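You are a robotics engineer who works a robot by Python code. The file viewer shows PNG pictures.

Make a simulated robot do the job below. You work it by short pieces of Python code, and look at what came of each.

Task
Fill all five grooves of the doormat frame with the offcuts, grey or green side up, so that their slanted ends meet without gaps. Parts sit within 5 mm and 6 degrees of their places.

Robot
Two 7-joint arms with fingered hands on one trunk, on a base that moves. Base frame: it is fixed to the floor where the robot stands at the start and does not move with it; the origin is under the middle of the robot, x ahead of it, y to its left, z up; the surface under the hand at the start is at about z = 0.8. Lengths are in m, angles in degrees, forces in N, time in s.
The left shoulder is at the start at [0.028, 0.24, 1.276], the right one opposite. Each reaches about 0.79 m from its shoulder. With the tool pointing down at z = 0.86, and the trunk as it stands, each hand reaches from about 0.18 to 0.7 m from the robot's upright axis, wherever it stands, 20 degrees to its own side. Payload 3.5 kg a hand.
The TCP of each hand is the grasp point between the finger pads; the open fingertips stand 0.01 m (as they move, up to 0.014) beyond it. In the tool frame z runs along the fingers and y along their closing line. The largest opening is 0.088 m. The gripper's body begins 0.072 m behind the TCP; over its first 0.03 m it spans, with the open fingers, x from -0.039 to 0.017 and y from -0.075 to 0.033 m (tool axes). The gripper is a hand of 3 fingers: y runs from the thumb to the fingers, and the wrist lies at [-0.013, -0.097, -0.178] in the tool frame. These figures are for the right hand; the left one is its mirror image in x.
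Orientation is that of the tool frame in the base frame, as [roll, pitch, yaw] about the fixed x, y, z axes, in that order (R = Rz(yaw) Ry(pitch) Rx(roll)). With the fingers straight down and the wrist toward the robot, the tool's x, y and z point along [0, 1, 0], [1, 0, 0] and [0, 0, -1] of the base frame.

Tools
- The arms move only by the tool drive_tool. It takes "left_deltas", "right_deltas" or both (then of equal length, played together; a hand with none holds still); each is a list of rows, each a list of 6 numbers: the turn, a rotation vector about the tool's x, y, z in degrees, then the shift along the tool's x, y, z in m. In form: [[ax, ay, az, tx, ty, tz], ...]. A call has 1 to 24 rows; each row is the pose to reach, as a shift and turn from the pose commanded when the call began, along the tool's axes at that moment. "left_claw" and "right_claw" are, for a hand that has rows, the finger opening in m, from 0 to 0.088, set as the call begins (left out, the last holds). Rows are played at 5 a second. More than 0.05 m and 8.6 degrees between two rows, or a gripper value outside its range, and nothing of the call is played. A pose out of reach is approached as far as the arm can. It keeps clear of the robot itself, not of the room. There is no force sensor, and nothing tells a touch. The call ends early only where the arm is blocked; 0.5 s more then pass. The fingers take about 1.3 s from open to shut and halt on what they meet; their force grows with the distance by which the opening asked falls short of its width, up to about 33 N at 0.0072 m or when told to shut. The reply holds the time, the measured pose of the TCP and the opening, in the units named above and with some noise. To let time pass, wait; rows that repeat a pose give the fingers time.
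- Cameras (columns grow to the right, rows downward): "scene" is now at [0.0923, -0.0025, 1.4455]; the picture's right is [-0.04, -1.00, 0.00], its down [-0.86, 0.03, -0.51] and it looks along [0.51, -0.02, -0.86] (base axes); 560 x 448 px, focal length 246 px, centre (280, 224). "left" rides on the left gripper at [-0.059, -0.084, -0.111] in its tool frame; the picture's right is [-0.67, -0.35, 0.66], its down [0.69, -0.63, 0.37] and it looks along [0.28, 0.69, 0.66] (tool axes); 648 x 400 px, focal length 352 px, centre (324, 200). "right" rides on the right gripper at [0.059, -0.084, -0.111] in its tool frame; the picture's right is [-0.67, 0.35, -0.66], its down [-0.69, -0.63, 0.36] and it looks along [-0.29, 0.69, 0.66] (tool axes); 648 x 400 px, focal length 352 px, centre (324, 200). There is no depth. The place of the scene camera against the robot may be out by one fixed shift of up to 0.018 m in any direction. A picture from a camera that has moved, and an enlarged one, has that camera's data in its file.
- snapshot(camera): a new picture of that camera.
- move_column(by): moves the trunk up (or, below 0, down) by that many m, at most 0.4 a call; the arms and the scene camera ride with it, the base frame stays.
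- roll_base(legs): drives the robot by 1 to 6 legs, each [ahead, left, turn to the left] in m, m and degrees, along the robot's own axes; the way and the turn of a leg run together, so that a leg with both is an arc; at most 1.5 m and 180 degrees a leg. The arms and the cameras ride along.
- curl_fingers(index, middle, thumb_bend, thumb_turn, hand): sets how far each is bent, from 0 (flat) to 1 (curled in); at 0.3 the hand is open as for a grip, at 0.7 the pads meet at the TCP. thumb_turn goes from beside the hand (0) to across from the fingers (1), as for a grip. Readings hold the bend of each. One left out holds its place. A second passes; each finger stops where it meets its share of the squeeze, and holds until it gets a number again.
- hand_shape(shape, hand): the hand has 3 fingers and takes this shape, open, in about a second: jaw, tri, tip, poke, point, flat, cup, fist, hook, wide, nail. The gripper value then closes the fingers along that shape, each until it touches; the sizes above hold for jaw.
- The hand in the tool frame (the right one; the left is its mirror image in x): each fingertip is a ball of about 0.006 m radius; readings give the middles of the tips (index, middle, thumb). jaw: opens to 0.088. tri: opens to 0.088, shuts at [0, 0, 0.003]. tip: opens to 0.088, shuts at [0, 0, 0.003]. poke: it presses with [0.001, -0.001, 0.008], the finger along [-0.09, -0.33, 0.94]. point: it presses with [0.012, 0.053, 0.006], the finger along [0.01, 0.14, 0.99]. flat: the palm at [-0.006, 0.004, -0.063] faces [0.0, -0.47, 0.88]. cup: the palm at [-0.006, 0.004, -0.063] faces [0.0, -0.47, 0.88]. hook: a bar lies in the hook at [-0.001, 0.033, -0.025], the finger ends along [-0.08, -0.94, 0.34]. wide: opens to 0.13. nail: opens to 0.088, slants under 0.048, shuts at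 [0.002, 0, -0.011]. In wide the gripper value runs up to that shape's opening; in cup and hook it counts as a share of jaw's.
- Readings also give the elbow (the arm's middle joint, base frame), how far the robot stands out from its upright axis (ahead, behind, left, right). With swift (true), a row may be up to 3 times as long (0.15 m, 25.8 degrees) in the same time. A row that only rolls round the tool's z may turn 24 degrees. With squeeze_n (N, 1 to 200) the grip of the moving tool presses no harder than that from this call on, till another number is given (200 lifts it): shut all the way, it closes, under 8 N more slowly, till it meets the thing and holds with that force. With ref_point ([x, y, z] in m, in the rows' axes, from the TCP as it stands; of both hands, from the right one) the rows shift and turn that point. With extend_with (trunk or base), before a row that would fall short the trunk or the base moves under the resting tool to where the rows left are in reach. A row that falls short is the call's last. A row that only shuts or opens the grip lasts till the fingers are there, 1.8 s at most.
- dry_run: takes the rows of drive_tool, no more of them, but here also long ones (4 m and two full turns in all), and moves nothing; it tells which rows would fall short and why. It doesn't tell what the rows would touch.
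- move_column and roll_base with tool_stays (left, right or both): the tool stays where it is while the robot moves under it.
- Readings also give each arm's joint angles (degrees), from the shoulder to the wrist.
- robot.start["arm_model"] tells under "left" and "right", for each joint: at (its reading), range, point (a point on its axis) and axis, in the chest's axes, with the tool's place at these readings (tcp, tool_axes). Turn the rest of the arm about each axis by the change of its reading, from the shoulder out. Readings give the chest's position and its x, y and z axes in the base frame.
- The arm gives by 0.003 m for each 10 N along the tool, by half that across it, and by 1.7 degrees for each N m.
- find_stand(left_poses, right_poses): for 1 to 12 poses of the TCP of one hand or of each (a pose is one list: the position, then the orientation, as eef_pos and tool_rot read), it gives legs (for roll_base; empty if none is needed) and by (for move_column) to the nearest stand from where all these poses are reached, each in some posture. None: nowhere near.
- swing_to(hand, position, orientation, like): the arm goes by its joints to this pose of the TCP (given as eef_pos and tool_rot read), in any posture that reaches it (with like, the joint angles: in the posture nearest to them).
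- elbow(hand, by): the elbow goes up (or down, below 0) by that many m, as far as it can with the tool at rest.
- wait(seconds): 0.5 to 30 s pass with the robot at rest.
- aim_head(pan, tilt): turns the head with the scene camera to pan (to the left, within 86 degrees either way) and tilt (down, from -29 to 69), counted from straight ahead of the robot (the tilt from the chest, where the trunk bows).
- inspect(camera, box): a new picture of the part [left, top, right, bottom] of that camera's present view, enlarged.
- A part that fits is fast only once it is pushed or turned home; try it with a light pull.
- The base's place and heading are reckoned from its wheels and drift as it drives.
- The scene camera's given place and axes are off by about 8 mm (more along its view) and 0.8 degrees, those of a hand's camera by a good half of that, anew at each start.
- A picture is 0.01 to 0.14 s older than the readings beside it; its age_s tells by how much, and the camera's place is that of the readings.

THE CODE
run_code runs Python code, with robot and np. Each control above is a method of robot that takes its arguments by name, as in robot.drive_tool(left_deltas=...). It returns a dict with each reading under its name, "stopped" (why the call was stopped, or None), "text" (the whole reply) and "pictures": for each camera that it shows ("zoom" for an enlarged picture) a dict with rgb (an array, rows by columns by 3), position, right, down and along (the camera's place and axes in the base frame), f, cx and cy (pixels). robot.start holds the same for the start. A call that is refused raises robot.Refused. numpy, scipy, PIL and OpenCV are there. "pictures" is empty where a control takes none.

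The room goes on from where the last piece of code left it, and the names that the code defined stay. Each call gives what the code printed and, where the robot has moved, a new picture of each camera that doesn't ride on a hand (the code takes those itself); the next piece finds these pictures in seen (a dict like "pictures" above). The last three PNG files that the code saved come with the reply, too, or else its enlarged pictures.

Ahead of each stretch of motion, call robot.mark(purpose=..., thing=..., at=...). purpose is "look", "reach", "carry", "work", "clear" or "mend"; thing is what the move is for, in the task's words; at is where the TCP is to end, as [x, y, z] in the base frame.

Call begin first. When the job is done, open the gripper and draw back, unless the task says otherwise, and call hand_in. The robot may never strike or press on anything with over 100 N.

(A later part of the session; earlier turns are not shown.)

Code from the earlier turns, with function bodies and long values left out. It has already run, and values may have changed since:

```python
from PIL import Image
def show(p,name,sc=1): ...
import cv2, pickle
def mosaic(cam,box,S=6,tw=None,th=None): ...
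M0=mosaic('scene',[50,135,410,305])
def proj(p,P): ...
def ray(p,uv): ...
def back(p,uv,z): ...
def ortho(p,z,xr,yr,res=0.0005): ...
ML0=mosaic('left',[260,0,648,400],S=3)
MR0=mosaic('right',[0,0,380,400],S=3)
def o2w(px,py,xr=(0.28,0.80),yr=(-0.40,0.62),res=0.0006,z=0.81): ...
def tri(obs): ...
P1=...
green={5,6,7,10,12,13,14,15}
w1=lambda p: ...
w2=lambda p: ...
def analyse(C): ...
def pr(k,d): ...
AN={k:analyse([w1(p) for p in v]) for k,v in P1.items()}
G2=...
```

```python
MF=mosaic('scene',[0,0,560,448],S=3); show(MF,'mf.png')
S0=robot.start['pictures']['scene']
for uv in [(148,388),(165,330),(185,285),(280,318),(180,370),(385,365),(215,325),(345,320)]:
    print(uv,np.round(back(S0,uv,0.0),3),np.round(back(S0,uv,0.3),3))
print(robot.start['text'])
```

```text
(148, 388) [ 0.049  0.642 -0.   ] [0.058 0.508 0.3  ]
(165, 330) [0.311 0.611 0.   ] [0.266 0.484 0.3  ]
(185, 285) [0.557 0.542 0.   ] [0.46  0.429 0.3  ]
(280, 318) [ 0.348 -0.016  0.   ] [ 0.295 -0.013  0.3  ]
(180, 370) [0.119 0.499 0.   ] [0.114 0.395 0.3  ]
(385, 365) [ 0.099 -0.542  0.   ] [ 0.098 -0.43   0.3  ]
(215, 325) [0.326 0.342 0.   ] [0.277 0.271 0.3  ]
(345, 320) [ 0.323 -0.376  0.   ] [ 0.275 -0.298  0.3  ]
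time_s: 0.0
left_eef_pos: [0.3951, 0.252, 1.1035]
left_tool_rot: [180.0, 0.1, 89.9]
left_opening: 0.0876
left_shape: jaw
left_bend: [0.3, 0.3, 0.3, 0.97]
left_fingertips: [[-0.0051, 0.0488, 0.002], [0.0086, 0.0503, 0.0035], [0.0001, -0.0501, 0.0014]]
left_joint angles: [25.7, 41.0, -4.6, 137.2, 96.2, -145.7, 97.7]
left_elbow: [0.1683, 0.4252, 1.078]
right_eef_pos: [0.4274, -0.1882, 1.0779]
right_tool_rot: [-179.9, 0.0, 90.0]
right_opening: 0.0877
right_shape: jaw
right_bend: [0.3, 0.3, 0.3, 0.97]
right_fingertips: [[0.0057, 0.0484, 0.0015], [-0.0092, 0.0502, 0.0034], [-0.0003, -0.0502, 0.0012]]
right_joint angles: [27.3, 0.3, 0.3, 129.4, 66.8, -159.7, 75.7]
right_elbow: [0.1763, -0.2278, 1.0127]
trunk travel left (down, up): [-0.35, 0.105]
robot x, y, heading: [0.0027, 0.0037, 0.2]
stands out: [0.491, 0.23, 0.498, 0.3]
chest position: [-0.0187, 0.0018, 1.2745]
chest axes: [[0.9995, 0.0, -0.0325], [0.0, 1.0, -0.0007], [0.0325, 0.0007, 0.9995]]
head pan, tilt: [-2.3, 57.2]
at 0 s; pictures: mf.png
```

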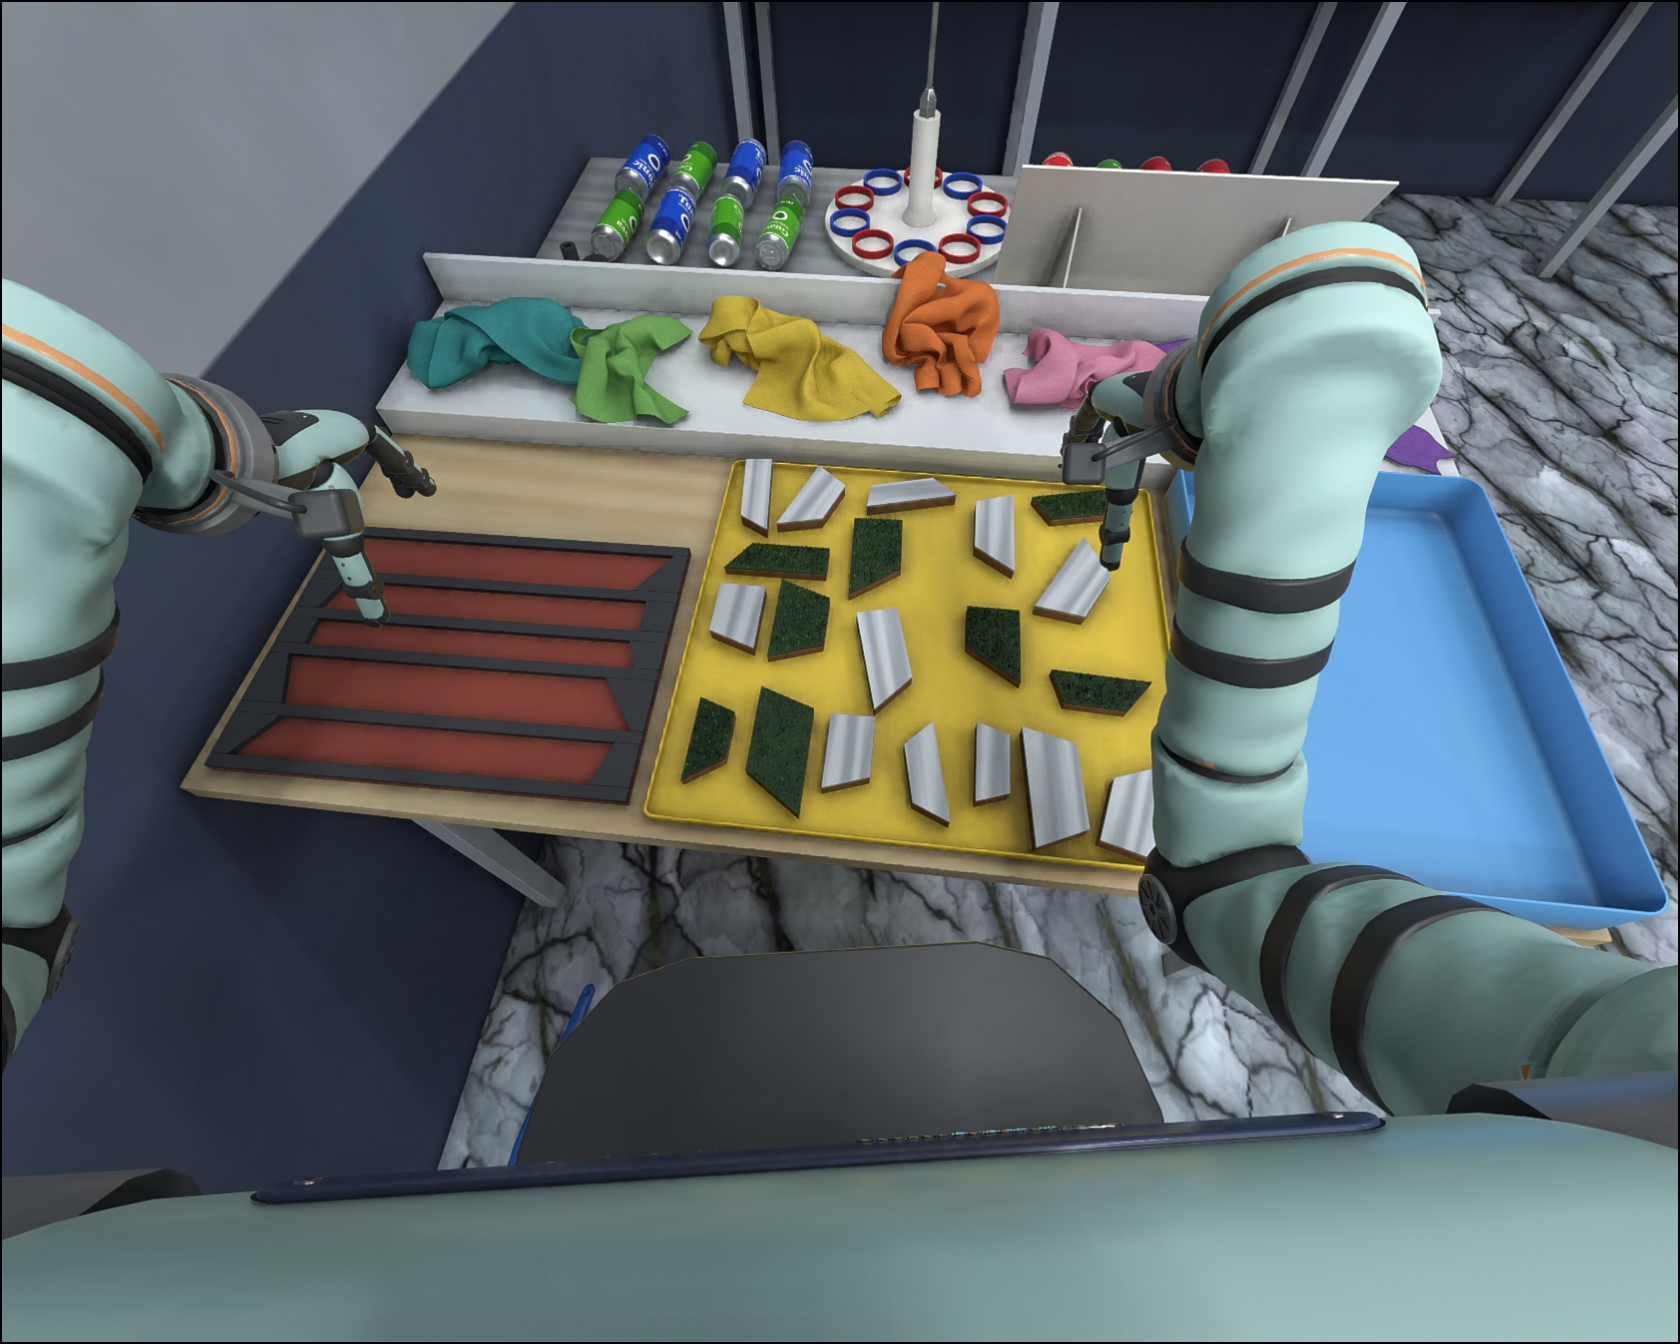

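```python
from scipy.spatial.transform import Rotation as Rot
from scipy.optimize import least_squares
AM=robot.start['arm_model']
def rodr(a,th):
    K=np.array([[0,-a[2],a[1]],[a[2],0,-a[0]],[-a[1],a[0],0]]); return np.eye(3)+np.sin(th)*K+(1-np.cos(th))*K@K
ARM={h:dict(at=np.array(m['at']),rng=np.array(m['range']),pt=np.array(m['point']),ax=np.array(m['axis'])/np.linalg.norm(m['axis'],axis=1)[:,None],tcp=np.array(m['tcp']),R=Rot.from_matrix(np.array(m['tool_axes']).T).as_matrix()) for h,m in AM.items()}
def fk(h,q,full=False):
    m=ARM[h]; R=np.eye(3); t=np.zeros(3); pts=[];axs=[]
    for i in range(7):
        pts.append(R@m['pt'][i]+t); axs.append(R@m['ax'][i])
        Ri=rodr(m['ax'][i],np.radians(q[i]-m['at'][i])); t=t+R@(m['pt'][i]-Ri@m['pt'][i]); R=R@Ri
    p=R@m['tcp']+t; Rt=R@m['R']
    return (p,Rt,np.array(pts),np.array(axs)) if full else (p,Rt)
def Rtool(psi,tilt=0,lean=0):
    # psi: heading of tool y; tilt about tool y; lean about tool x
    return Rot.from_euler('xyz',[180,0,90+psi],degrees=True).as_matrix()@Rot.from_euler('y',tilt,degrees=True).as_matrix()@Rot.from_euler('x',lean,degrees=True).as_matrix()
def ik(h,p,R,q0,it=60,marg=3):
    m=ARM[h]; q=np.array(q0,float); lo=m['rng'][:,0]+marg; hi=m['rng'][:,1]-marg
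    for k in range(it):
        pp,RR,pts,axs=fk(h,q,True)
        e=np.r_[p-pp,0.2*Rot.from_matrix(R@RR.T).as_rotvec()]
        if np.linalg.norm(e)<2e-4: break
        J=np.vstack([np.cross(axs,pp-pts).T,0.2*axs.T]); free=np.ones(7,bool)
        for _ in range(3):
            Jf=J*free; dq=np.degrees(Jf.T@np.linalg.solve(Jf@Jf.T+1e-4*np.eye(6),e))
            bad=((q<=lo+1e-6)&(dq<0))|((q>=hi-1e-6)&(dq>0))
            if not bad.any(): break
            free&=~bad
        dq*=min(1,20/max(abs(dq).max(),1e-9)); q=np.clip(q+dq,lo,hi)
    return q,np.linalg.norm(e)
CH0=np.array(robot.start['chest position']); CR0=np.array(robot.start['chest axes']).T
print(CH0+CR0@fk('left',ARM['left']['at'])[0])
print(np.linalg.norm(ARM['left']['pt'][3]-ARM['left']['pt'][1]),np.linalg.norm(ARM['left']['pt'][5]-ARM['left']['pt'][3]))
CEN={k:AN[k]['c'] for k in AN}; CEN[20]=np.array([0.315,-0.29]); ANG={k:AN[k]['ang'] for k in AN}; ANG[20]=-25
ORDER={3:[(18,0),(3,1),(17,1),(1,0)],2:[(6,0),(13,0),(5,1),(14,0)],5:[(2,1),(11,0),(16,1),(4,1)],1:[(8,1),(19,0),(9,0),(20,0)],4:[(7,0),(12,1),(15,0),(10,1)]}
wrap=lambda a:(a+180)%360-180
PSI={k:wrap(-7.3-(82.7+180*f-ANG[k])) for g in ORDER for k,f in ORDER[g]}
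print({k:round(v) for k,v in PSI.items()})
def chest(b,dz):
    Rb=Rot.from_euler('z',b[2],degrees=True).as_matrix(); return np.array([b[0],b[1],dz])+Rb@CH0,Rb@CR0
def track(h,b,dz,poses,q0):
    c,Rc=chest(b,dz); q=q0
    for p,R in poses: q,e=ik(h,Rc.T@(p-c),Rc.T@R,q)
    return q,e
for b,dz in [((0.10,-0.12,-7),-0.1),((0.12,-0.2,-7),-0.1),((0.12,-0.2,-7),0.0)]:
    print(b,dz)
    p0=np.array([0.52,0.3,0.86]); q0,e=track('left',b,dz,[(p0,Rtool(-7))],ARM['left']['at'])
    for k in sorted(PSI):
        ps=PSI[k] if abs(PSI[k])<150 else wrap(PSI[k]+180)
        p1=np.r_[CEN[k],0.815]
        q,e=track('left',b,dz,[(p0+(p1-p0)*t,Rtool(-7+(ps+7)*t)) for t in np.linspace(0,1,10)],q0)
        print(k,round(ps),np.round(q),round(e*1e3,1))
```

```text
[0.39192205 0.2518908  1.10488611]
0.30245485613558926 0.28731517537366524
{18: -99, 3: -173, 17: 92, 1: -92, 6: -7, 13: -11, 5: -175, 14: -98, 2: 61, 11: -84, 16: 82, 4: 81, 8: 52, 19: -94, 9: -99, 20: -115, 7: -96, 12: 81, 15: -99, 10: 82}
(0.1, -0.12, -7) -0.1
1 -92 [ 68.  23.  25.   5.  61. -96. -77.] 21.1
2 61 [  52.   -9.   13.   49.  -13. -105.  110.] 0.0
3 7 [ 46.  -5.  -7.  58.   7. -82.  62.] 0.2
4 81 [  68.  -13.  -20.   26.   34. -128.  169.] 61.3
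5 5 [ 79. -20. -26.   5.  10. -61.  85.] 40.5
6 -7 [ 18.   4.   1. 101.  31. -95.  33.] 0.0
7 -96 [  42.   11.   -6.   63.   88. -110.  -38.] 0.1
8 52 [  82.  -20.  -90.   23.   92. -106.  158.] 12.2
9 -99 [  22.   28.   -0.   87.  110. -126.  -32.] 0.0
10 82 [  21.  -20.   -0.   94.   -4. -141.  134.] 0.0
11 -84 [  16.   11.  -12.  106.   83. -113.  -11.] 0.0
12 81 [  29.  -20.  -23.   78.   32. -161.  169.] 57.6
13 -11 [  12.  -20.  -45.   93.    0. -103.   73.] 0.0
14 -98 [  -4.   32.    3.  119.  114. -124.  -26.] 0.0
15 -99 [  -2.   26.   -6.  123.  106. -122.  -19.] 0.0
16 82 [  -8.  -20.  -31.  115.    6. -161.  158.] 4.9
17 92 [ -13.  -20.  -40.  114.    8. -161.  169.] 51.6
18 -99 [   7.    4.  -31.  117.   76. -118.   -7.] 0.0
19 -94 [   5.   -4.  -39.  115.   62. -113.   -3.] 0.1
20 -115 [  16.  -11.  -45.   98.   69. -113.  -12.] 0.1
(0.12, -0.2, -7) -0.1
1 -92 [  65.   30.   33.    5.   59. -103.  -80.] 16.2
2 61 [  41.   -8.   19.   68.  -15. -104.   95.] 0.2
3 7 [ 35.  -4.   2.  76.   9. -87.  49.] 0.1
4 81 [  65.  -19.   13.   27.   -3. -124.  157.] 0.1
5 5 [ 51. -18.  -8.  48.  -4. -81.  71.] 0.0
6 -7 [ 13.   5.  13. 106.  38. -97.  21.] 0.0
7 -96 [  34.   15.    2.   72.   95. -123.  -35.] 0.1
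8 52 [  42.  -20.  -27.   61.   21. -138.  148.] 0.1
9 -99 [  17.   32.    9.   87.  119. -135.  -34.] 0.0
10 82 [  14.  -20.    8.  106.  -14. -129.  113.] 0.1
11 -84 [   8.   14.   -1.  112.   93. -123.  -14.] 0.0
12 81 [  18.  -20.  -22.   89.   21. -161.  169.] 20.3
13 -11 [ -8. -20. -41. 111.  -8. -96.  51.] 0.0
14 -98 [ -11.   33.   16.  115.  125. -134.  -32.] 0.0
15 -99 [ -10.   28.    8.  123.  118. -131.  -25.] 0.0
16 82 [ -18.  -20.  -23.  127.  -13. -139.  128.] 0.0
17 92 [ -19.  -20.  -36.  121.    3. -161.  166.] 14.9
18 -99 [  -4.    6.  -21.  128.   87. -129.  -10.] 0.0
19 -94 [  -9.   -3.  -29.  128.   69. -125.   -9.] 0.1
20 -115 [   1.   -7.  -40.  115.   75. -129.  -11.] 0.1
(0.12, -0.2, -7) 0.0
1 -92 [  49.   20.   39.   25.   53. -102.  -82.] 48.2
2 61 [ 43.  -8.  28.  46. -33. -81.  98.] 0.0
3 7 [ 34.  -7.   8.  57.  -6. -62.  43.] 0.1
4 81 [  66.  -16.   19.    5.  -17. -102.  159.] 40.9
5 5 [ 54. -20.  17.  25. -39. -54.  69.] 15.6
6 -7 [  9.   4.  12.  90.  29. -73.   9.] 0.0
7 -96 [  35.   16.   -4.   53.   86. -100.  -59.] 0.2
8 52 [  47.  -20.  -34.   34.   14. -109.  146.] 0.1
9 -99 [  16.   29.    3.   70.  103. -114.  -60.] 0.0
10 82 [  11.  -20.   12.   90.  -23. -107.  114.] 0.0
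11 -84 [  5.  16.  -7.  97.  80. -99. -37.] 0.0
12 81 [  20.  -20.  -19.   68.    7. -138.  165.] 0.0
13 -11 [-13. -20. -34.  95. -20. -71.  46.] 0.2
14 -98 [ -11.   32.    6.  100.  107. -112.  -58.] 0.0
15 -99 [ -12.   27.   -0.  107.   99. -109.  -51.] 0.0
16 82 [ -21.  -20.  -17.  111.  -23. -113.  125.] 0.2
17 92 [ -18.  -20.  -28.  103.   -8. -137.  160.] 0.0
18 -99 [  -8.    9.  -23.  111.   71. -103.  -36.] 0.0
19 -94 [-12.   1. -29. 112.  57. -98. -33.] 0.0
20 -115 [  -2.   -4.  -39.  100.   61. -104.  -36.] 0.1
at 0 s; pictures: none, as the robot has not moved
```

```python
from scipy.ndimage import map_coordinates, gaussian_filter1d
def edge_line(p,a,b,search=6,n=40,trim=0.12,pol=None,sig=1.0):
    """refine image segment a-b; returns (point,dir,rms,frac)"""
    im=p['rgb']; a=np.array(a,float);b=np.array(b,float); d=b-a; L=np.linalg.norm(d); d/=L; nn=np.array([-d[1],d[0]])
    ts=np.linspace(trim,1-trim,n)*L; off=np.arange(-search-3,search+3.01,0.5)
    Pp=a+ts[:,None,None]*d+off[None,:,None]*nn
    H,W=im.shape[:2]; ok=((Pp[...,0]>3)&(Pp[...,0]<W-3)&(Pp[...,1]>3)&(Pp[...,1]<H-3)).all(1)
    if ok.sum()<6: return None
    Pp=Pp[ok]; ts=ts[ok]
    prof=np.stack([cv2.remap(im[...,c].astype('f4'),(Pp[...,0]-.5).astype('f4'),(Pp[...,1]-.5).astype('f4'),cv2.INTER_LINEAR) for c in range(3)],-1)
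    g=gaussian_filter1d(prof,sig*2,axis=1,order=1)
    G=np.linalg.norm(g,axis=-1) if pol is None else np.maximum(g@np.array(pol,float),0)
    # hough over (offset at start, offset at end)
    u=(ts-ts[0])/(ts[-1]-ts[0]); os_=np.arange(-search,search+.01,0.5); best=(-1,0,0)
    Gs=np.sqrt(G)
    O0,O1=np.meshgrid(os_,os_,indexing='ij'); idx=np.rint((O0[...,None]*(1-u)+O1[...,None]*u-off[0])/0.5).astype(int)
    sc=Gs[np.arange(len(ts)),idx].sum(-1); i,j=np.unravel_index(sc.argmax(),sc.shape); pred=os_[i]*(1-u)+os_[j]*u
    xs=[];ys=[]
    for k in range(len(ts)):
        c=int(round((pred[k]-off[0])/.5)); lo=max(c-4,1);hi=min(c+5,len(off)-1); m=lo+G[k,lo:hi].argmax()
        if G[k,m]>=G[k,m-1] and G[k,m]>=G[k,m+1] and G[k,m]>0.3:
            den=G[k,m-1]-2*G[k,m]+G[k,m+1]; xs.append(ts[k]); ys.append(off[m]+(0.25*(G[k,m-1]-G[k,m+1])/den if den<0 else 0))
    if len(xs)<5: return None
    xs=np.array(xs);ys=np.array(ys); w=np.ones(len(xs))
    for _ in range(8):
        cf=np.polyfit(xs,ys,1,w=w); r=ys-np.polyval(cf,xs); s=max(1.48*np.median(abs(r)),0.15); w=1/np.sqrt(1+(r/s/1.5)**4)
    inl=abs(r)<2.5*s; t0,t1=xs[inl].min(),xs[inl].max()
    return dict(a=a+t0*d+np.polyval(cf,t0)*nn,b=a+t1*d+np.polyval(cf,t1)*nn,s=s,frac=inl.sum()/n,G=np.median(G[np.arange(len(ts)),np.clip(np.rint((pred-off[0])/.5).astype(int),0,len(off)-1)]))
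def inter(l1,l2):
    h=lambda l:np.cross(np.r_[l['a'],1],np.r_[l['b'],1]); x=np.cross(h(l1),h(l2)); return x[:2]/x[2]
def refine_quad(p,C,search=5):
    ls=[edge_line(p,C[i],C[(i+1)%4],search) for i in range(4)]
    return np.array([inter(ls[i-1],ls[i]) if ls[i-1] and ls[i] else [np.nan]*2 for i in range(4)]),ls
OB={}
for k,v in P1.items():
    if k==5: continue
    C,ls=refine_quad(M0,[proj(M0,w1(q)) for q in v],3); OB[('S',k)]=C
LQ={1:[(524,179),(572,133),(713,226),(628,259)],2:[(681,47),(785,15),(813,99),(723,199)],9:[(740,393),(856,311),(1004,441),(838,495)],6:[(711,272),(906,125),(972,168),(704,364)]}
RQ={2:[(576,153),(579,232),(451,222),(338,122)],3:[(629,286),(755,396),(762,466),(574,304)],4:[(785,513),(856,567),(707,703),(689,583)],8:[(896,760),(871,886),(742,928),(671,815)],12:[(533,683),(630,794),(434,975),(416,770)],7:[(523,296),(611,398),(487,473),(291,402)],6:[(63,43),(222,89),(386,283),(300,314)],5:[(884,605),(1001,706),(1013,790),(876,673)]}
RQ[6]=[RQ[6][1],RQ[6][2],RQ[6][3],RQ[6][0]]
for k,v in LQ.items(): OB[('L',k)]=refine_quad(ML0,np.array(v,float),4)[0]
for k,v in RQ.items(): OB[('R',k)]=refine_quad(MR0,np.array(v,float),4)[0]
def corr(p,x):
    q=dict(p); Rm=Rot.from_rotvec(x[3:6]).as_matrix()
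    B=np.stack([p['right'],p['down'],p['along']],1); B=Rot.from_matrix(B).as_matrix()
    q['position']=p['position']+B@x[:3]; B=B@Rm; q['right'],q['down'],q['along']=B.T; return q
keys=[(c,k) for c,k in OB if c!='S' and ('S',k) in OB]; ks=sorted({k for c,k in keys})
def res(x):
    cams={'S':corr(M0,x[:6]),'L':corr(ML0,x[6:12]),'R':corr(MR0,x[12:18])}; r=[]
    for k in ks:
        z=x[19] if k in green else x[18]
        W=np.array([back(cams[c],OB[(c,k)],z) for c in 'SLR' if (c,k) in OB]); r+=list(((W-W.mean(0))[...,:2]/(0.0004 if k in green else 0.00015)).ravel())
    return np.r_[r,x[:3]/0.011,x[3:6]/np.radians(.6),x[6:9]/.003,x[9:12]/np.radians(.35),x[12:15]/.003,x[15:18]/np.radians(.35)]
x0=np.zeros(20);x0[18:]=0.815
s=least_squares(res,x0,loss='soft_l1',x_scale=0.001); x=s.x
print(np.round(x[:18].reshape(3,6)*[1e3,1e3,1e3,57.3,57.3,57.3],2),x[18:],np.sqrt(np.mean(s.fun**2)))
print(np.round(np.sqrt(np.diag(np.linalg.inv(s.jac.T@s.jac)))*1e3,1))
X0=x; cS,cL,cR=corr(M0,x[:6]),corr(ML0,x[6:12]),corr(MR0,x[12:18])
for (c,k),C in sorted(OB.items(),key=lambda t:AN[t[0][1]]['w']):
    pr((c,k),analyse(back({'S':cS,'L':cL,'R':cR}[c],C,x[19] if k in green else x[18])))
```

```text
[[-3.26  1.15 -5.41 -0.25 -0.15  0.84]
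 [ 1.1  -1.17  0.37 -0.04  0.35 -0.2 ]
 [-0.7  -0.65 -0.73  0.14  0.05 -0.08]] [0.82458022 0.81990479] 0.619450004207487
[2.7 2.9 5.  3.5 3.1 3.9 2.8 2.8 2.3 3.3 4.1 3.7 2.6 2.6 2.5 3.7 3.7 3.5
 5.7 5.7]
('S', 1) c [0.7091 0.0702] ang -3.2 w 30.6 L 98.8 sl 35.0 0.0 par -0.1
('L', 1) c [0.7091 0.0702] ang -3.2 w 30.6 L 98.6 sl 35.0 0.1 par -0.0
('S', 17) c [ 0.3499 -0.085 ] ang 2.0 w 30.5 L 78.6 sl 35.3 -35.1 par 0.1
('S', 18) c [ 0.3557 -0.1484] ang -9.3 w 30.6 L 69.0 sl -19.3 19.3 par -0.2
('S', 3) c [ 0.6969 -0.103 ] ang 96.0 w 30.7 L 88.8 sl -34.6 19.2 par 0.0
('R', 3) c [ 0.6968 -0.103 ] ang 96.1 w 30.7 L 88.8 sl -34.7 19.2 par 0.1
('S', 14) c [0.3984 0.1122] ang -9.4 w 36.8 L 69.4 sl -35.1 19.2 par 0.1
('S', 6) c [0.6094 0.0408] ang 81.4 w 37.7 L 100.3 sl 0.0 34.9 par -0.1
('L', 6) c [0.6095 0.0411] ang 81.4 w 37.6 L 99.3 sl -0.0 35.0 par -0.0
('R', 6) c [0.6096 0.0411] ang 81.5 w 37.3 L 99.4 sl 0.1 34.9 par 0.0
('S', 13) c [ 0.4257 -0.264 ] ang 78.0 w 37.3 L 78.9 sl 35.6 -19.3 par 0.0
('R', 5) c [ 0.6683 -0.298 ] ang 93.9 w 37.6 L 90.2 sl -35.0 -19.2 par -0.1
('S', 16) c [ 0.377  -0.0181] ang -9.3 w 42.4 L 68.8 sl -19.4 -0.3 par 0.0
('S', 2) c [0.6925 0.0017] ang -30.6 w 42.8 L 78.8 sl -34.9 19.3 par -0.5
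('L', 2) c [0.6926 0.0017] ang -30.4 w 42.4 L 78.9 sl -35.1 19.4 par 0.0
('R', 2) c [0.6926 0.0017] ang -30.4 w 42.5 L 78.8 sl -35.0 19.5 par -0.2
('S', 11) c [ 0.4821 -0.0596] ang 5.1 w 42.6 L 99.0 sl -34.9 -0.1 par 0.0
('S', 4) c [ 0.6363 -0.1946] ang -9.3 w 42.6 L 89.0 sl 35.3 -19.4 par 0.0
('R', 4) c [ 0.6363 -0.1947] ang -9.4 w 42.6 L 89.0 sl 35.2 -19.5 par -0.1
('S', 9) c [0.5384 0.0889] ang -9.3 w 48.5 L 68.6 sl 19.3 0.0 par -0.1
('L', 9) c [0.5384 0.0889] ang -9.3 w 48.5 L 68.5 sl 19.3 0.1 par -0.1
('S', 8) c [ 0.5542 -0.2713] ang -38.3 w 48.6 L 88.8 sl -19.1 35.4 par 0.0
('R', 8) c [ 0.5542 -0.2713] ang -38.4 w 48.6 L 88.9 sl -19.2 35.0 par -0.1
('S', 19) c [ 0.3304 -0.2014] ang -4.2 w 48.7 L 99.0 sl -19.3 19.4 par -0.0
('S', 15) c [0.3879 0.0466] ang -9.4 w 56.0 L 98.7 sl 35.0 19.3 par 0.0
('S', 10) c [0.5278 0.0236] ang -9.5 w 56.0 L 79.2 sl -19.5 19.0 par 0.1
('S', 12) c [ 0.4963 -0.171 ] ang -9.4 w 56.0 L 69.2 sl 34.7 -0.2 par 0.1
('R', 12) c [ 0.496  -0.1715] ang -9.5 w 54.7 L 69.3 sl 34.9 -0.1 par 0.2
('S', 7) c [ 0.616  -0.0613] ang -5.6 w 56.1 L 89.8 sl -33.1 1.1 par -2.1
('R', 7) c [ 0.6158 -0.0619] ang -6.8 w 54.6 L 89.8 sl -35.1 -0.2 par 0.0
at 0 s; pictures: none, as the robot has not moved
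```

```python
def zfrom(p,uvtop,ztop,uvbot):
    X=back(p,np.array(uvtop,float),ztop); zs=np.arange(ztop-0.04,ztop,0.0001)
    e=[np.linalg.norm(proj(p,[X[0],X[1],z])-uvbot) for z in zs]; return round((ztop-zs[np.argmin(e)])*1e3,1),round(min(e),1)
print('grey',zfrom(cL,(838,495),.8246,(845,511)),zfrom(cL,(1004,441),.8246,(1008,461)),zfrom(cL,(713,226),.8246,(723,247)),zfrom(cR,(451,222),.8246,(441,245)),zfrom(cR,(338,122),.8246,(328,147)))
print('green',zfrom(cL,(972,168),.82,(975,186)),zfrom(cR,(386,283),.82,(379,301)),zfrom(cR,(300,314),.82,(293,329)),zfrom(cR,(291,402),.82,(286,416)))
FL={'c_far':((586,400),(1366,227)),'c_near':((1130,1066),(1260,1077)),'g1a':((572,438),(1320,258)),'g1b':((559,561),(1206,387)),'g2a':((610,559),(1247,431)),'g2b':((657,626),(1236,539)),'g3a':((665,662),(1214,575)),'g3b':((739,709),(1233,668)),'g4a':((697,776),(1157,698)),'g4b':((908,857),(1245,871)),'g5a':((899,913),(1206,905)),'g5b':((951,1077),(1151,1023))}
for k,(l,s_) in FL.items(): print(k,tri([(cS,proj(M0,w2(s_))),(cL,np.array(l,float))]))
z=robot.inspect(camera='left',box=[440,230,620,380])['pictures']['zoom']; show(z,'a.png',2)
z=robot.inspect(camera='scene',box=[165,175,255,247])['pictures']['zoom']; show(z,'b.png',2)
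```

```text
grey (np.float64(12.9), np.float64(1.7)) (np.float64(14.3), np.float64(1.7)) (np.float64(15.0), np.float64(1.0)) (np.float64(15.0), np.float64(2.3)) (np.float64(15.0), np.float64(0.2))
green (np.float64(10.6), np.float64(1.3)) (np.float64(11.8), np.float64(2.0)) (np.float64(10.1), np.float64(0.5)) (np.float64(9.6), np.float64(1.4))
c_far (array([0.63295976, 0.14474822, 0.8167704 ]), [array([-0. ,  0.2]), array([-0.2, -0.2])])
c_near (array([0.33939106, 0.18697797, 0.81281909]), [array([-1. ,  0.9]), array([ 0. , -2.2])])
g1a (array([0.62236513, 0.16086365, 0.81705279]), [array([-0. ,  0.1]), array([-0.1, -0.1])])
g1b (array([0.58017223, 0.20196208, 0.81473984]), [array([-0. ,  0.1]), array([-0. , -0.1])])
g2a (array([0.56195286, 0.18675866, 0.81820514]), [array([-0. ,  0.1]), array([-0. , -0.1])])
g2b (array([0.52794563, 0.19254101, 0.81331315]), [array([-0. ,  0.1]), array([-0. , -0.1])])
g3a (array([0.51323092, 0.19974199, 0.81598783]), [array([-0.4,  0.9]), array([-0.4, -1.2])])
g3b (array([0.47997679, 0.19290686, 0.81769067]), [array([-0.2,  0.4]), array([-0.2, -0.6])])
g4a (array([0.47065665, 0.21987139, 0.81679405]), [array([-0.2,  0.2]), array([-0.1, -0.4])])
g4b (array([0.40918288, 0.18900355, 0.81889718]), [array([ 0.3, -0.4]), array([0.1, 0.8])])
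g5a (array([0.39812763, 0.20291402, 0.81805821]), [array([ 0.6, -0.6]), array([0.1, 1.3])])
g5b (array([0.35768788, 0.22401235, 0.81589899]), [array([-0.9,  0.7]), array([ 0.2, -1.7])])
at 0 s; pictures: a.png, b.png
```

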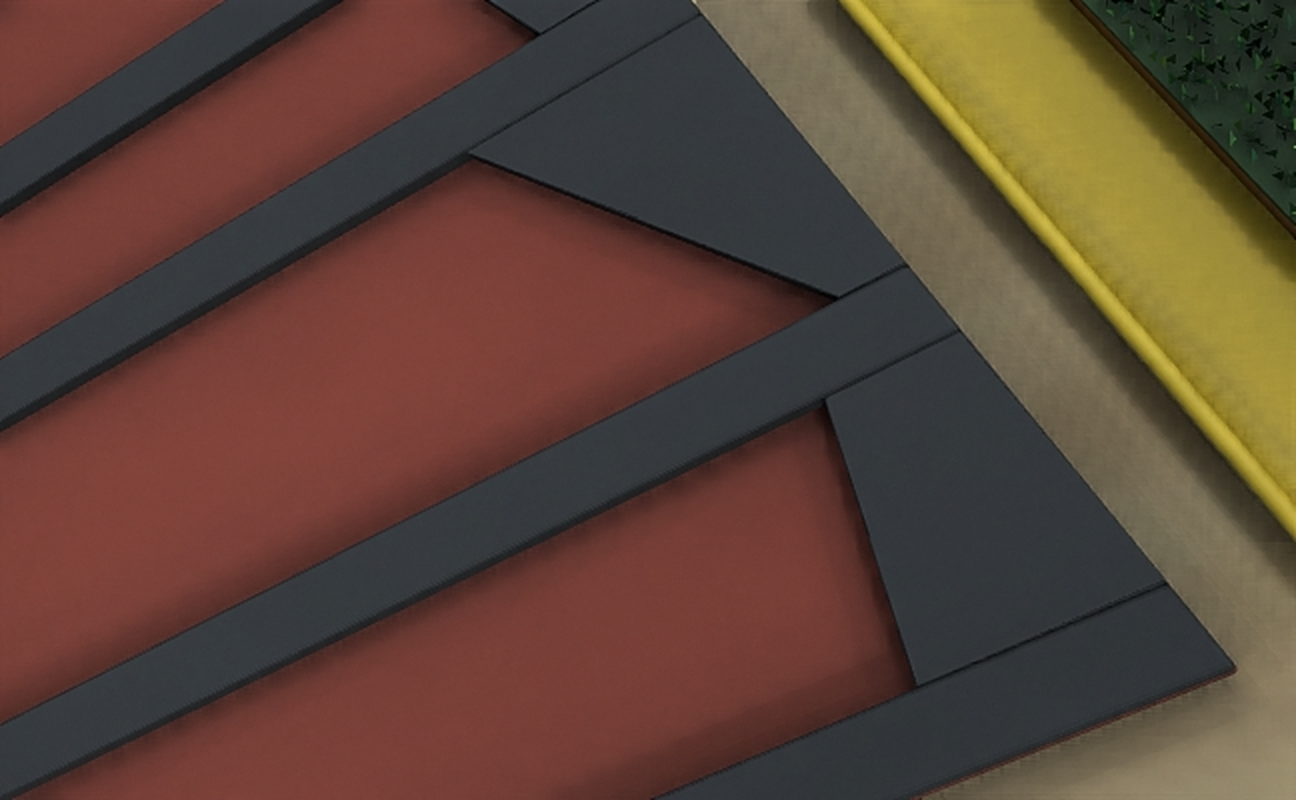

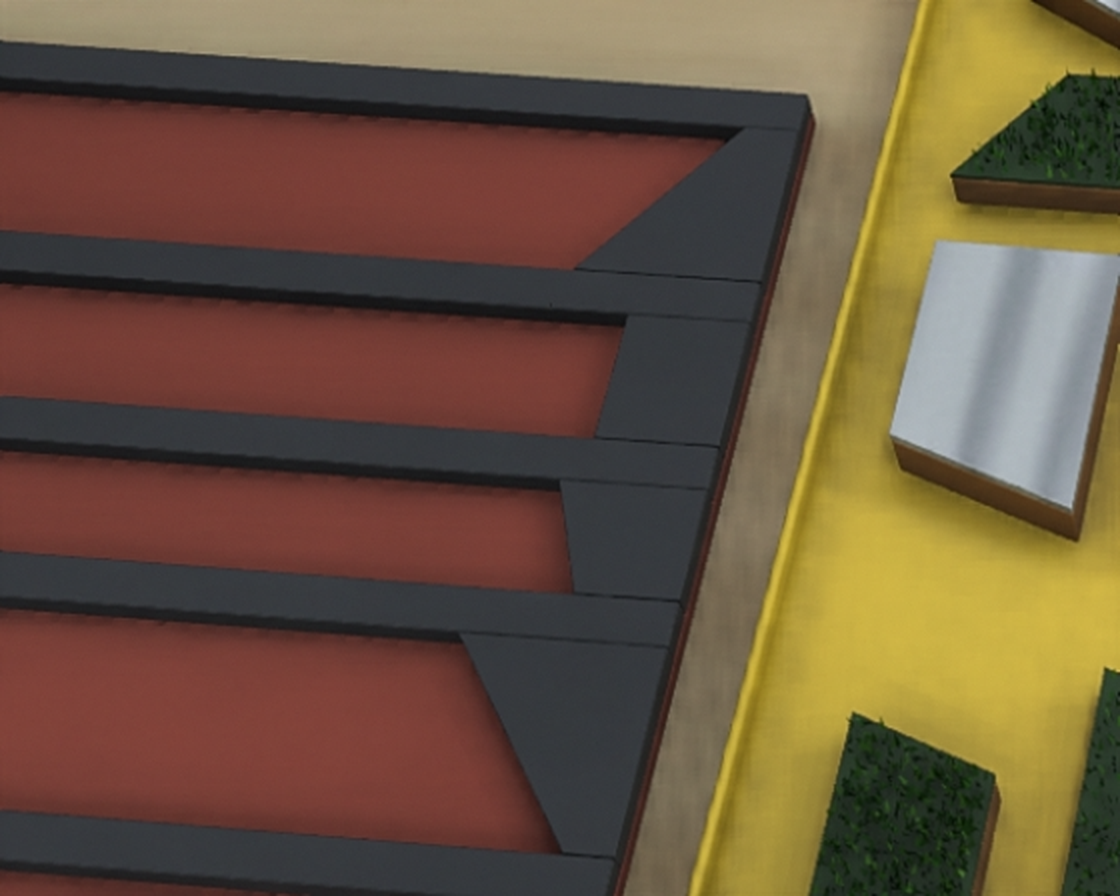

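```python
def ortho2(p,z,org,ang,sr,tr,res=0.00025):
    # s along 'ang' (drawn to the left), t = -rot90(ang) (drawn upward)
    a=np.array([np.cos(np.radians(ang)),np.sin(np.radians(ang)),0]); b=np.array([a[1],-a[0],0])
    ss=np.arange(sr[1],sr[0],-res)-res/2; tt=np.arange(tr[1],tr[0],-res)-res/2
    T,S=np.meshgrid(tt,ss,indexing='ij'); W=np.r_[org[:2],z]+S[...,None]*a+T[...,None]*b
    uv=proj(p,W)-0.5
    return cv2.remap(p['rgb'].astype('uint8'),uv[...,0].astype('f4'),uv[...,1].astype('f4'),cv2.INTER_LINEAR),ss,tt
ZF=0.8165
A=back(cS,proj(M0,w2((1260,1077))),ZF); B=back(cS,proj(M0,w2((1366,227))),ZF); C_=back(cS,proj(M0,w2((123,927))),ZF)
fa=np.degrees(np.arctan2(*(C_-A)[[1,0]])); print(A,B,C_,fa,np.linalg.norm(B-A),np.linalg.norm(C_-A))
o,ss,tt=ortho2(cS,ZF,A,fa,(-0.01,0.41),(-0.01,0.31)); Image.fromarray((255*(o/255.)**0.7).astype('uint8')).save('a.png')
o2,_,_=ortho2(cL,ZF,A,fa,(-0.01,0.41),(-0.01,0.31)); Image.fromarray((255*(o2/255.)**0.7).astype('uint8')).save('b.png')
from scipy.signal import find_peaks
for im in (o,o2):
  for s0 in (0.08,0.15,0.25):
    m=(abs(ss-s0)<0.02); prof=im[:,m].astype(float).mean(1)
    g=np.log(prof+5); g=np.linalg.norm(gaussian_filter1d(g,1,axis=0,order=1),axis=1)
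    pk,_=find_peaks(g,height=0.03,distance=4); print(s0,[round((tt[i]-0.00025*0.5*(g[i-1]-g[i+1])/(g[i-1]-2*g[i]+g[i+1]))*1e3,1).item() for i in pk[::-1]])
```

```text
[0.33834349 0.18549546 0.8165    ] [0.63333465 0.14481282 0.8165    ] [0.39700994 0.58527759 0.8165    ] 81.65165643703553 0.29778324887380364 0.404063733864119
0.08 [-3.7, -2.6, -1.6, 0.2, 12.9, 52.1, 54.8, 57.3, 70.1, 123.1, 126.3, 138.9, 165.1, 167.6, 171.2, 183.9, 214.9, 218.0, 222.0, 234.6, 277.3, 280.3, 285.0, 296.1, 297.5]
0.15 [-3.9, -2.7, -1.7, 0.1, 12.8, 51.9, 54.6, 57.1, 69.9, 120.2, 123.0, 126.1, 138.8, 164.5, 167.5, 171.1, 183.7, 214.8, 217.8, 221.8, 234.4, 277.9, 280.2, 284.8, 295.9, 297.3]
0.25 [-4.0, -2.9, -1.9, -0.1, 12.2, 51.8, 54.4, 56.9, 69.7, 119.8, 122.7, 125.8, 138.5, 164.5, 167.2, 170.8, 183.4, 214.3, 217.5, 221.5, 234.2, 276.4, 279.8, 284.5, 297.1]
0.08 [-9.3, -0.5, 0.3, 12.7, 15.4, 18.8, 53.4, 56.0, 57.3, 69.7, 121.8, 124.0, 126.2, 139.0, 166.0, 168.3, 171.2, 183.9, 216.0, 218.5, 222.2, 234.9, 277.9, 280.6, 285.2, 297.7]
0.15 [11.4, 13.1, 19.1, 23.3, 53.3, 55.9, 57.1, 69.4, 121.6, 123.9, 126.1, 138.9, 165.8, 168.2, 171.1, 183.8, 215.9, 218.4, 222.1, 234.8, 277.8, 280.5, 285.1, 296.4, 297.5]
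0.25 [45.2, 47.5, 49.5, 53.9, 78.0, 121.8, 123.7, 126.0, 138.7, 165.6, 168.0, 170.9, 183.6, 215.6, 218.2, 221.9, 234.6, 277.3, 280.3, 284.8, 296.2, 297.3]
at 0 s; pictures: a.png, b.png
```

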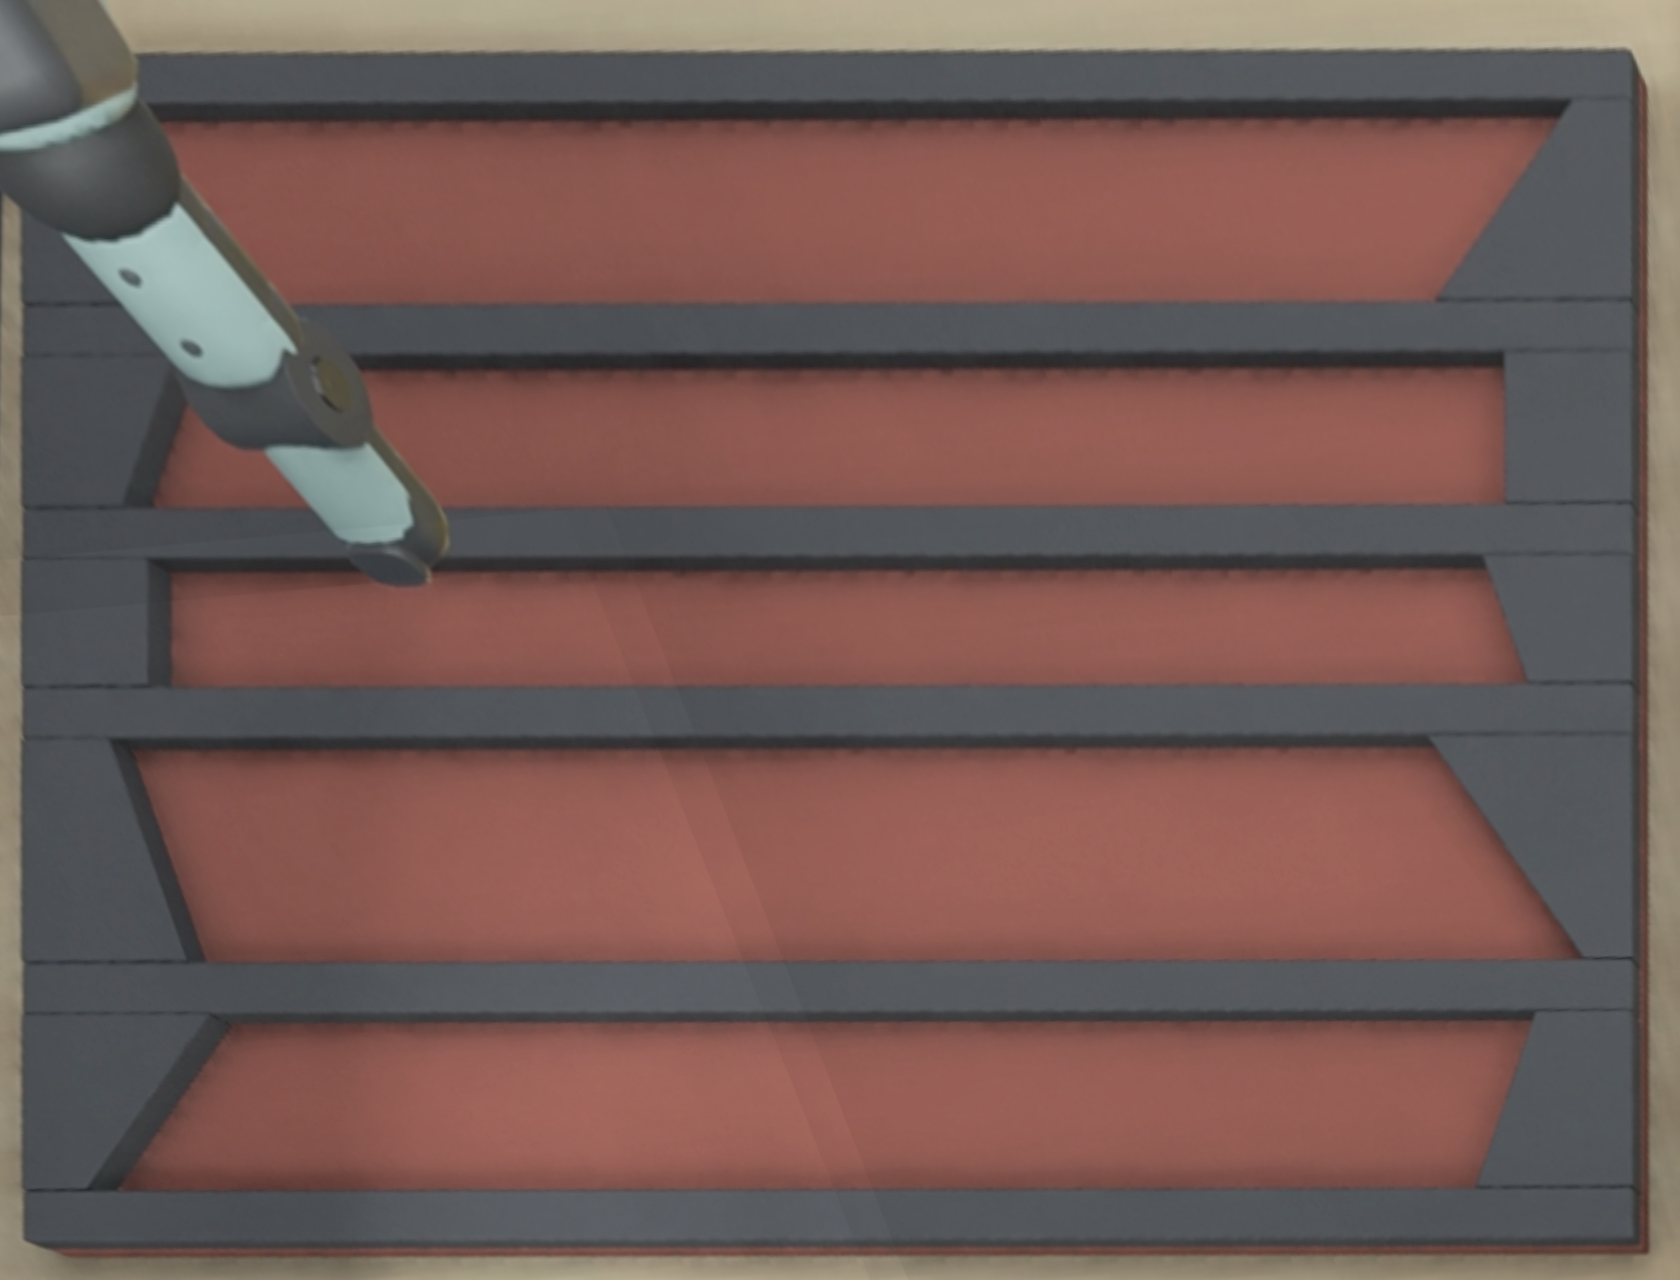

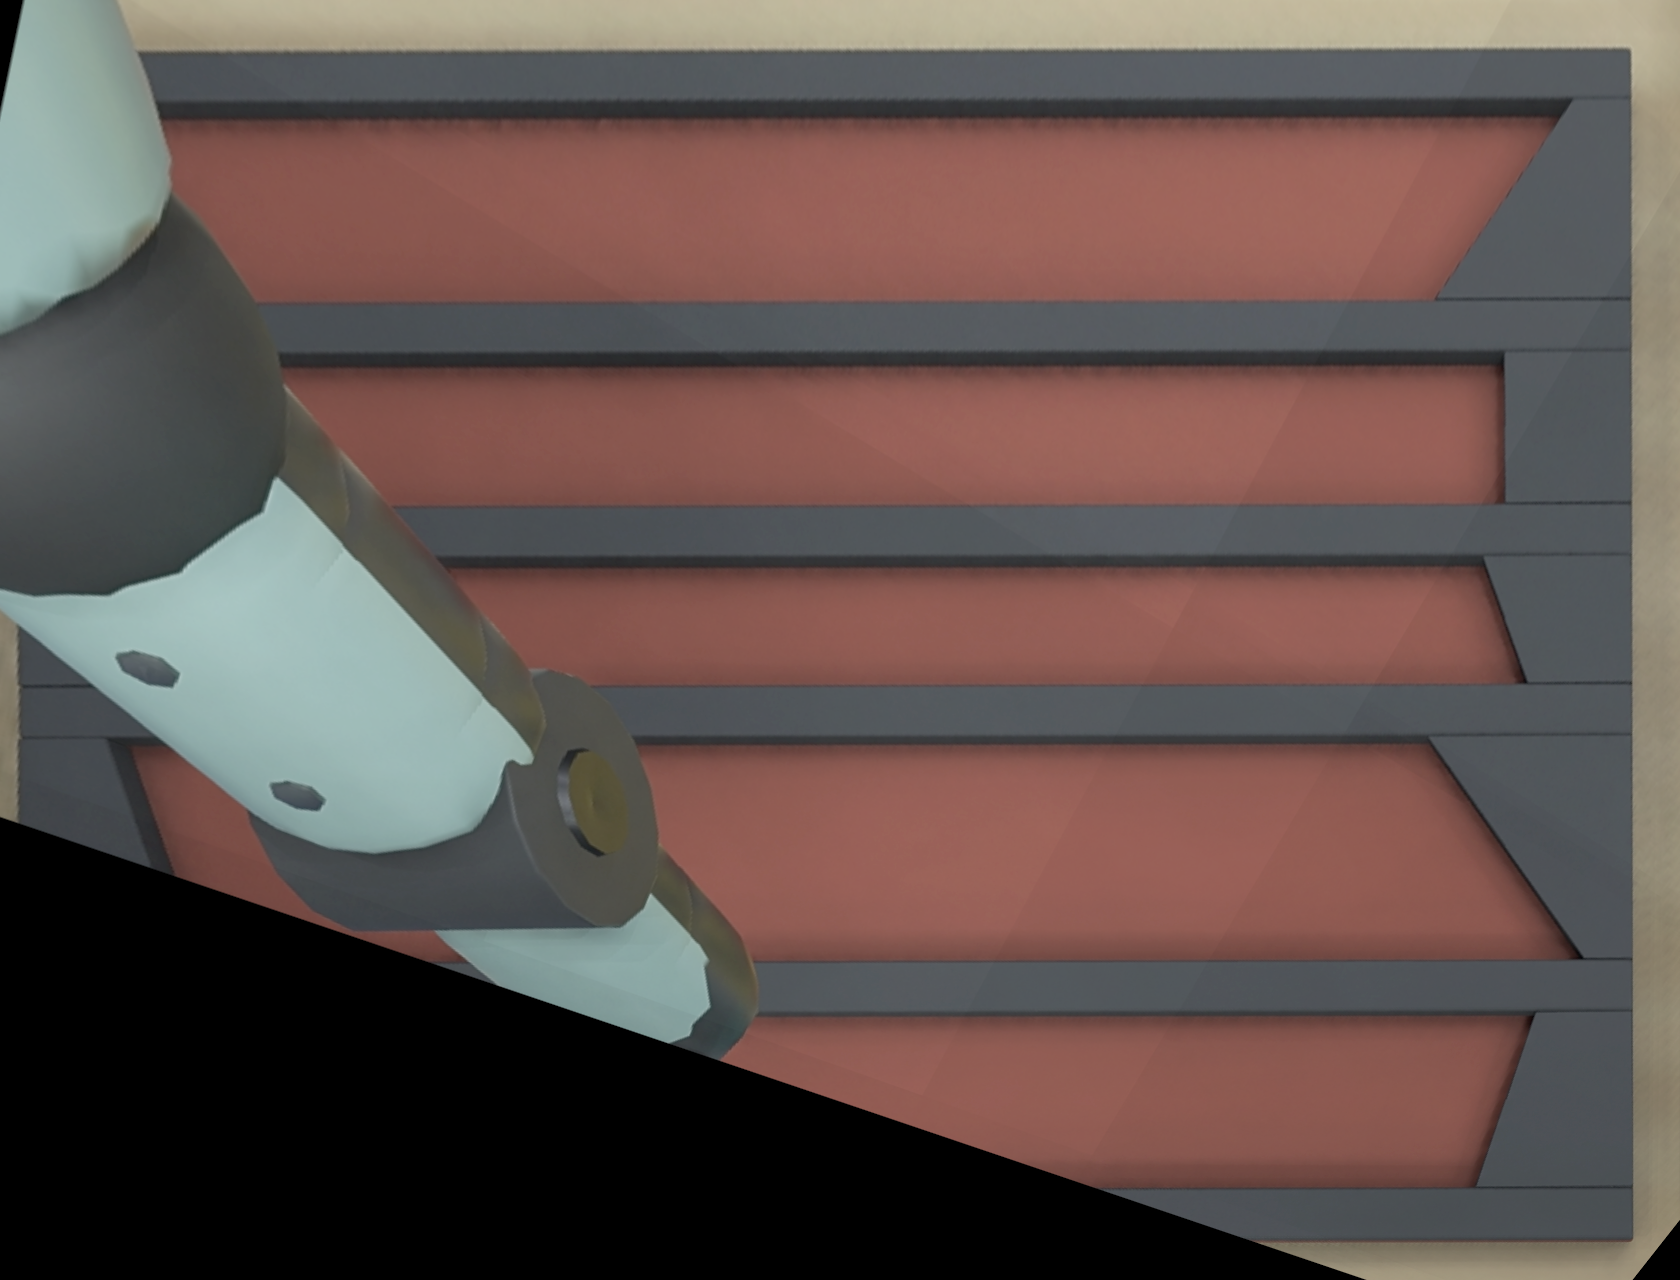

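```python
import time
GT={5:0.0349,4:0.0980,3:0.15495,2:0.2028,1:0.2597}
GW={5:0.0425,4:0.0546,3:0.0306,2:0.0366,1:0.0486}
LEN={1:100,17:80,18:70,3:90,14:70,6:100,13:80,5:90,16:70,2:80,11:100,4:90,9:70,8:90,19:100,20:80,15:100,10:80,12:70,7:90}
GOF={k:g for g in ORDER for k,f in ORDER[g]}
SS={}
for g in ORDER:
    s_=0.0335
    for k,f in ORDER[g]: SS[k]=s_+LEN[k]/2000; s_+=LEN[k]/1000
av=np.array([np.cos(np.radians(fa)),np.sin(np.radians(fa))]); bv=np.array([av[1],-av[0]])
TG={k:A[:2]+SS[k]*av+GT[GOF[k]]*bv for k in SS}
for (c,k),C in OB.items():
    d=analyse(back({'S':cS,'L':cL,'R':cR}[c],C,X0[19] if k in green else X0[18])); CEN[k]=d['c']; ANG[k]=d['ang']
CEN[20]=np.array([0.305,-0.28]); ANG[20]=-26
PSI={k:wrap(fa-90-(fa+180*f-ANG[k])) for g in ORDER for k,f in ORDER[g]}
def evalstand(b,dz,verbose=False):
    p0=np.array([0.52,0.25,0.86]); q0,e=track('left',b,dz,[(p0,Rtool(-8))],[20,10,10,90,40,-100,10])
    bad=[]; c,Rc=chest(b,dz); elz=9
    for nm,k,xy,ps in [('p',k,CEN[k],PSI[k] if abs(PSI[k])<150 else wrap(PSI[k]+180)) for k in (1,2,3,4,5,8,12,13,16,17,19,20,14)]+[('t',k,TG[k],-8.3) for k in (20,4,14,2)]:
        p1=np.r_[xy,0.818]
        q,e=track('left',b,dz,[(p0+(p1-p0)*t,Rtool(-8+(ps+8)*t)) for t in (0.33,0.66,1)],q0)
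        if e>0.001 or q[3]<15: bad.append((nm+str(k),round(e*1e3)))
        el=c+Rc@fk('left',q,True)[2][3]
        if verbose: print(nm,k,np.round(q),round(e*1e3,1),np.round(el,3))
    return bad
t=time.time()
for dz in (0,-0.05,-0.1):
  for hd in (-10,-25,-40):
    for sy in (0.0,0.06,0.12):
        # keep the trunk axis 0.17 m from the table edge
        Rb=Rot.from_euler('z',hd,degrees=True).as_matrix(); o_=Rb@[0.028,0.24,0]; by=sy-o_[1]; bx=0.292+0.146*by-0.17
        print(dz,hd,round(bx,2),round(by,2),evalstand((bx,by,hd),dz))
print(time.time()-t)
```

```text
0 -10 0.09 -0.23 [('p1', 58), ('p4', 11), ('t20', 102), ('t4', 32), ('t14', 81)]
0 -10 0.1 -0.17 [('p1', 37), ('p4', 38), ('p5', 40), ('t20', 62), ('t14', 38)]
0 -10 0.11 -0.11 [('p1', 23), ('p4', 74), ('p5', 84), ('p8', 22), ('p12', 28), ('p17', 27), ('t20', 17)]
0 -25 0.09 -0.21 [('p1', 12), ('t20', 74), ('t4', 16), ('t14', 58)]
0 -25 0.1 -0.15 [('p12', 2), ('p17', 15), ('t20', 26), ('t14', 13)]
0 -25 0.11 -0.09 [('p4', 27), ('p5', 9), ('p12', 28), ('p17', 44)]
0 -40 0.1 -0.17 [('p17', 14), ('t20', 48), ('t4', 4), ('t14', 35)]
0 -40 0.11 -0.11 [('p12', 12), ('p17', 42)]
0 -40 0.12 -0.05 [('p12', 36), ('p16', 9), ('p17', 69)]
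-0.05 -10 0.09 -0.23 [('p1', 39), ('t20', 85), ('t4', 13), ('t14', 66)]
-0.05 -10 0.1 -0.17 [('p1', 20), ('p4', 17), ('p12', 10), ('p17', 9), ('t20', 38), ('t14', 17)]
-0.05 -10 0.11 -0.11 [('p1', 5), ('p4', 43), ('p5', 31), ('p8', 6), ('p12', 38), ('p17', 36)]
-0.05 -25 0.09 -0.21 [('t20', 50), ('t14', 35)]
-0.05 -25 0.1 -0.15 [('p12', 14), ('p17', 25), ('t20', 4)]
-0.05 -25 0.11 -0.09 [('p4', 2), ('p12', 40), ('p17', 53)]
-0.05 -40 0.1 -0.17 [('p17', 23), ('t20', 25), ('t14', 13)]
-0.05 -40 0.11 -0.11 [('p12', 25), ('p17', 51)]
-0.05 -40 0.12 -0.05 [('p12', 49), ('p16', 18), ('p17', 102)]
-0.1 -10 0.09 -0.23 [('p1', 26), ('p12', 5), ('p17', 5), ('t20', 71), ('t14', 51)]
-0.1 -10 0.1 -0.17 [('p1', 3), ('p12', 25), ('p17', 23), ('t20', 23), ('t14', 0)]
-0.1 -10 0.11 -0.11 [('p4', 29), ('p5', 2), ('p12', 56), ('p16', 4), ('p17', 51)]
-0.1 -25 0.09 -0.21 [('p12', 12), ('p17', 14), ('t20', 36), ('t14', 20)]
-0.1 -25 0.1 -0.15 [('p12', 30), ('p17', 39)]
-0.1 -25 0.11 -0.09 [('p12', 57), ('p16', 13), ('p17', 71)]
-0.1 -40 0.1 -0.17 [('p12', 23), ('p16', 9), ('p17', 39), ('p19', 14), ('t20', 9)]
-0.1 -40 0.11 -0.11 [('p12', 41), ('p16', 7), ('p17', 70)]
-0.1 -40 0.12 -0.05 [('p12', 65), ('p16', 32), ('p17', 101), ('t2', 9)]
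18.976380109786987
at 0 s; pictures: none, as the robot has not moved
```

```python
def pose6(xy,psi,z=0.82): return [float(xy[0]),float(xy[1]),z,180,0,float(wrap(90+psi))]
setA=[pose6(CEN[k],PSI[k]) for k in (2,4,8,12,17,19,13)]+[pose6(TG[k],-8.3) for k in (4,10,9,5)]
setB=[pose6(CEN[k],PSI[k]) for k in (1,20,14)]+[pose6(TG[k],-8.3) for k in (1,20,14)]
for s_ in (setA,setB,setA[:5]+setA[7:9]+setB[:2]+setB[3:],[pose6((0.8,0.2),0)],[pose6((0.9,0.2),0)],[pose6((0.95,0.2),0)]):
    r=robot.find_stand(left_poses=s_); print(r['text'])
```

```text
legs: [[0.075, 0.0, 0.0], [0.0, 0.0, -60.0]]
by: -0.1
legs: [[0.0, 0.0, -15.0]]
by: -0.3
legs: [[0.15, -0.075, 0.0], [0.0, 0.0, -30.0]]
by: -0.2
legs: [[0.15, 0.0, 0.0]]
by: -0.2
legs: [[0.225, 0.075, 0.0], [0.0, 0.0, -15.0]]
by: -0.2
legs: [[0.225, 0.075, 0.0], [0.0, 0.0, -15.0]]
by: -0.2
at 0 s; pictures: scene
```

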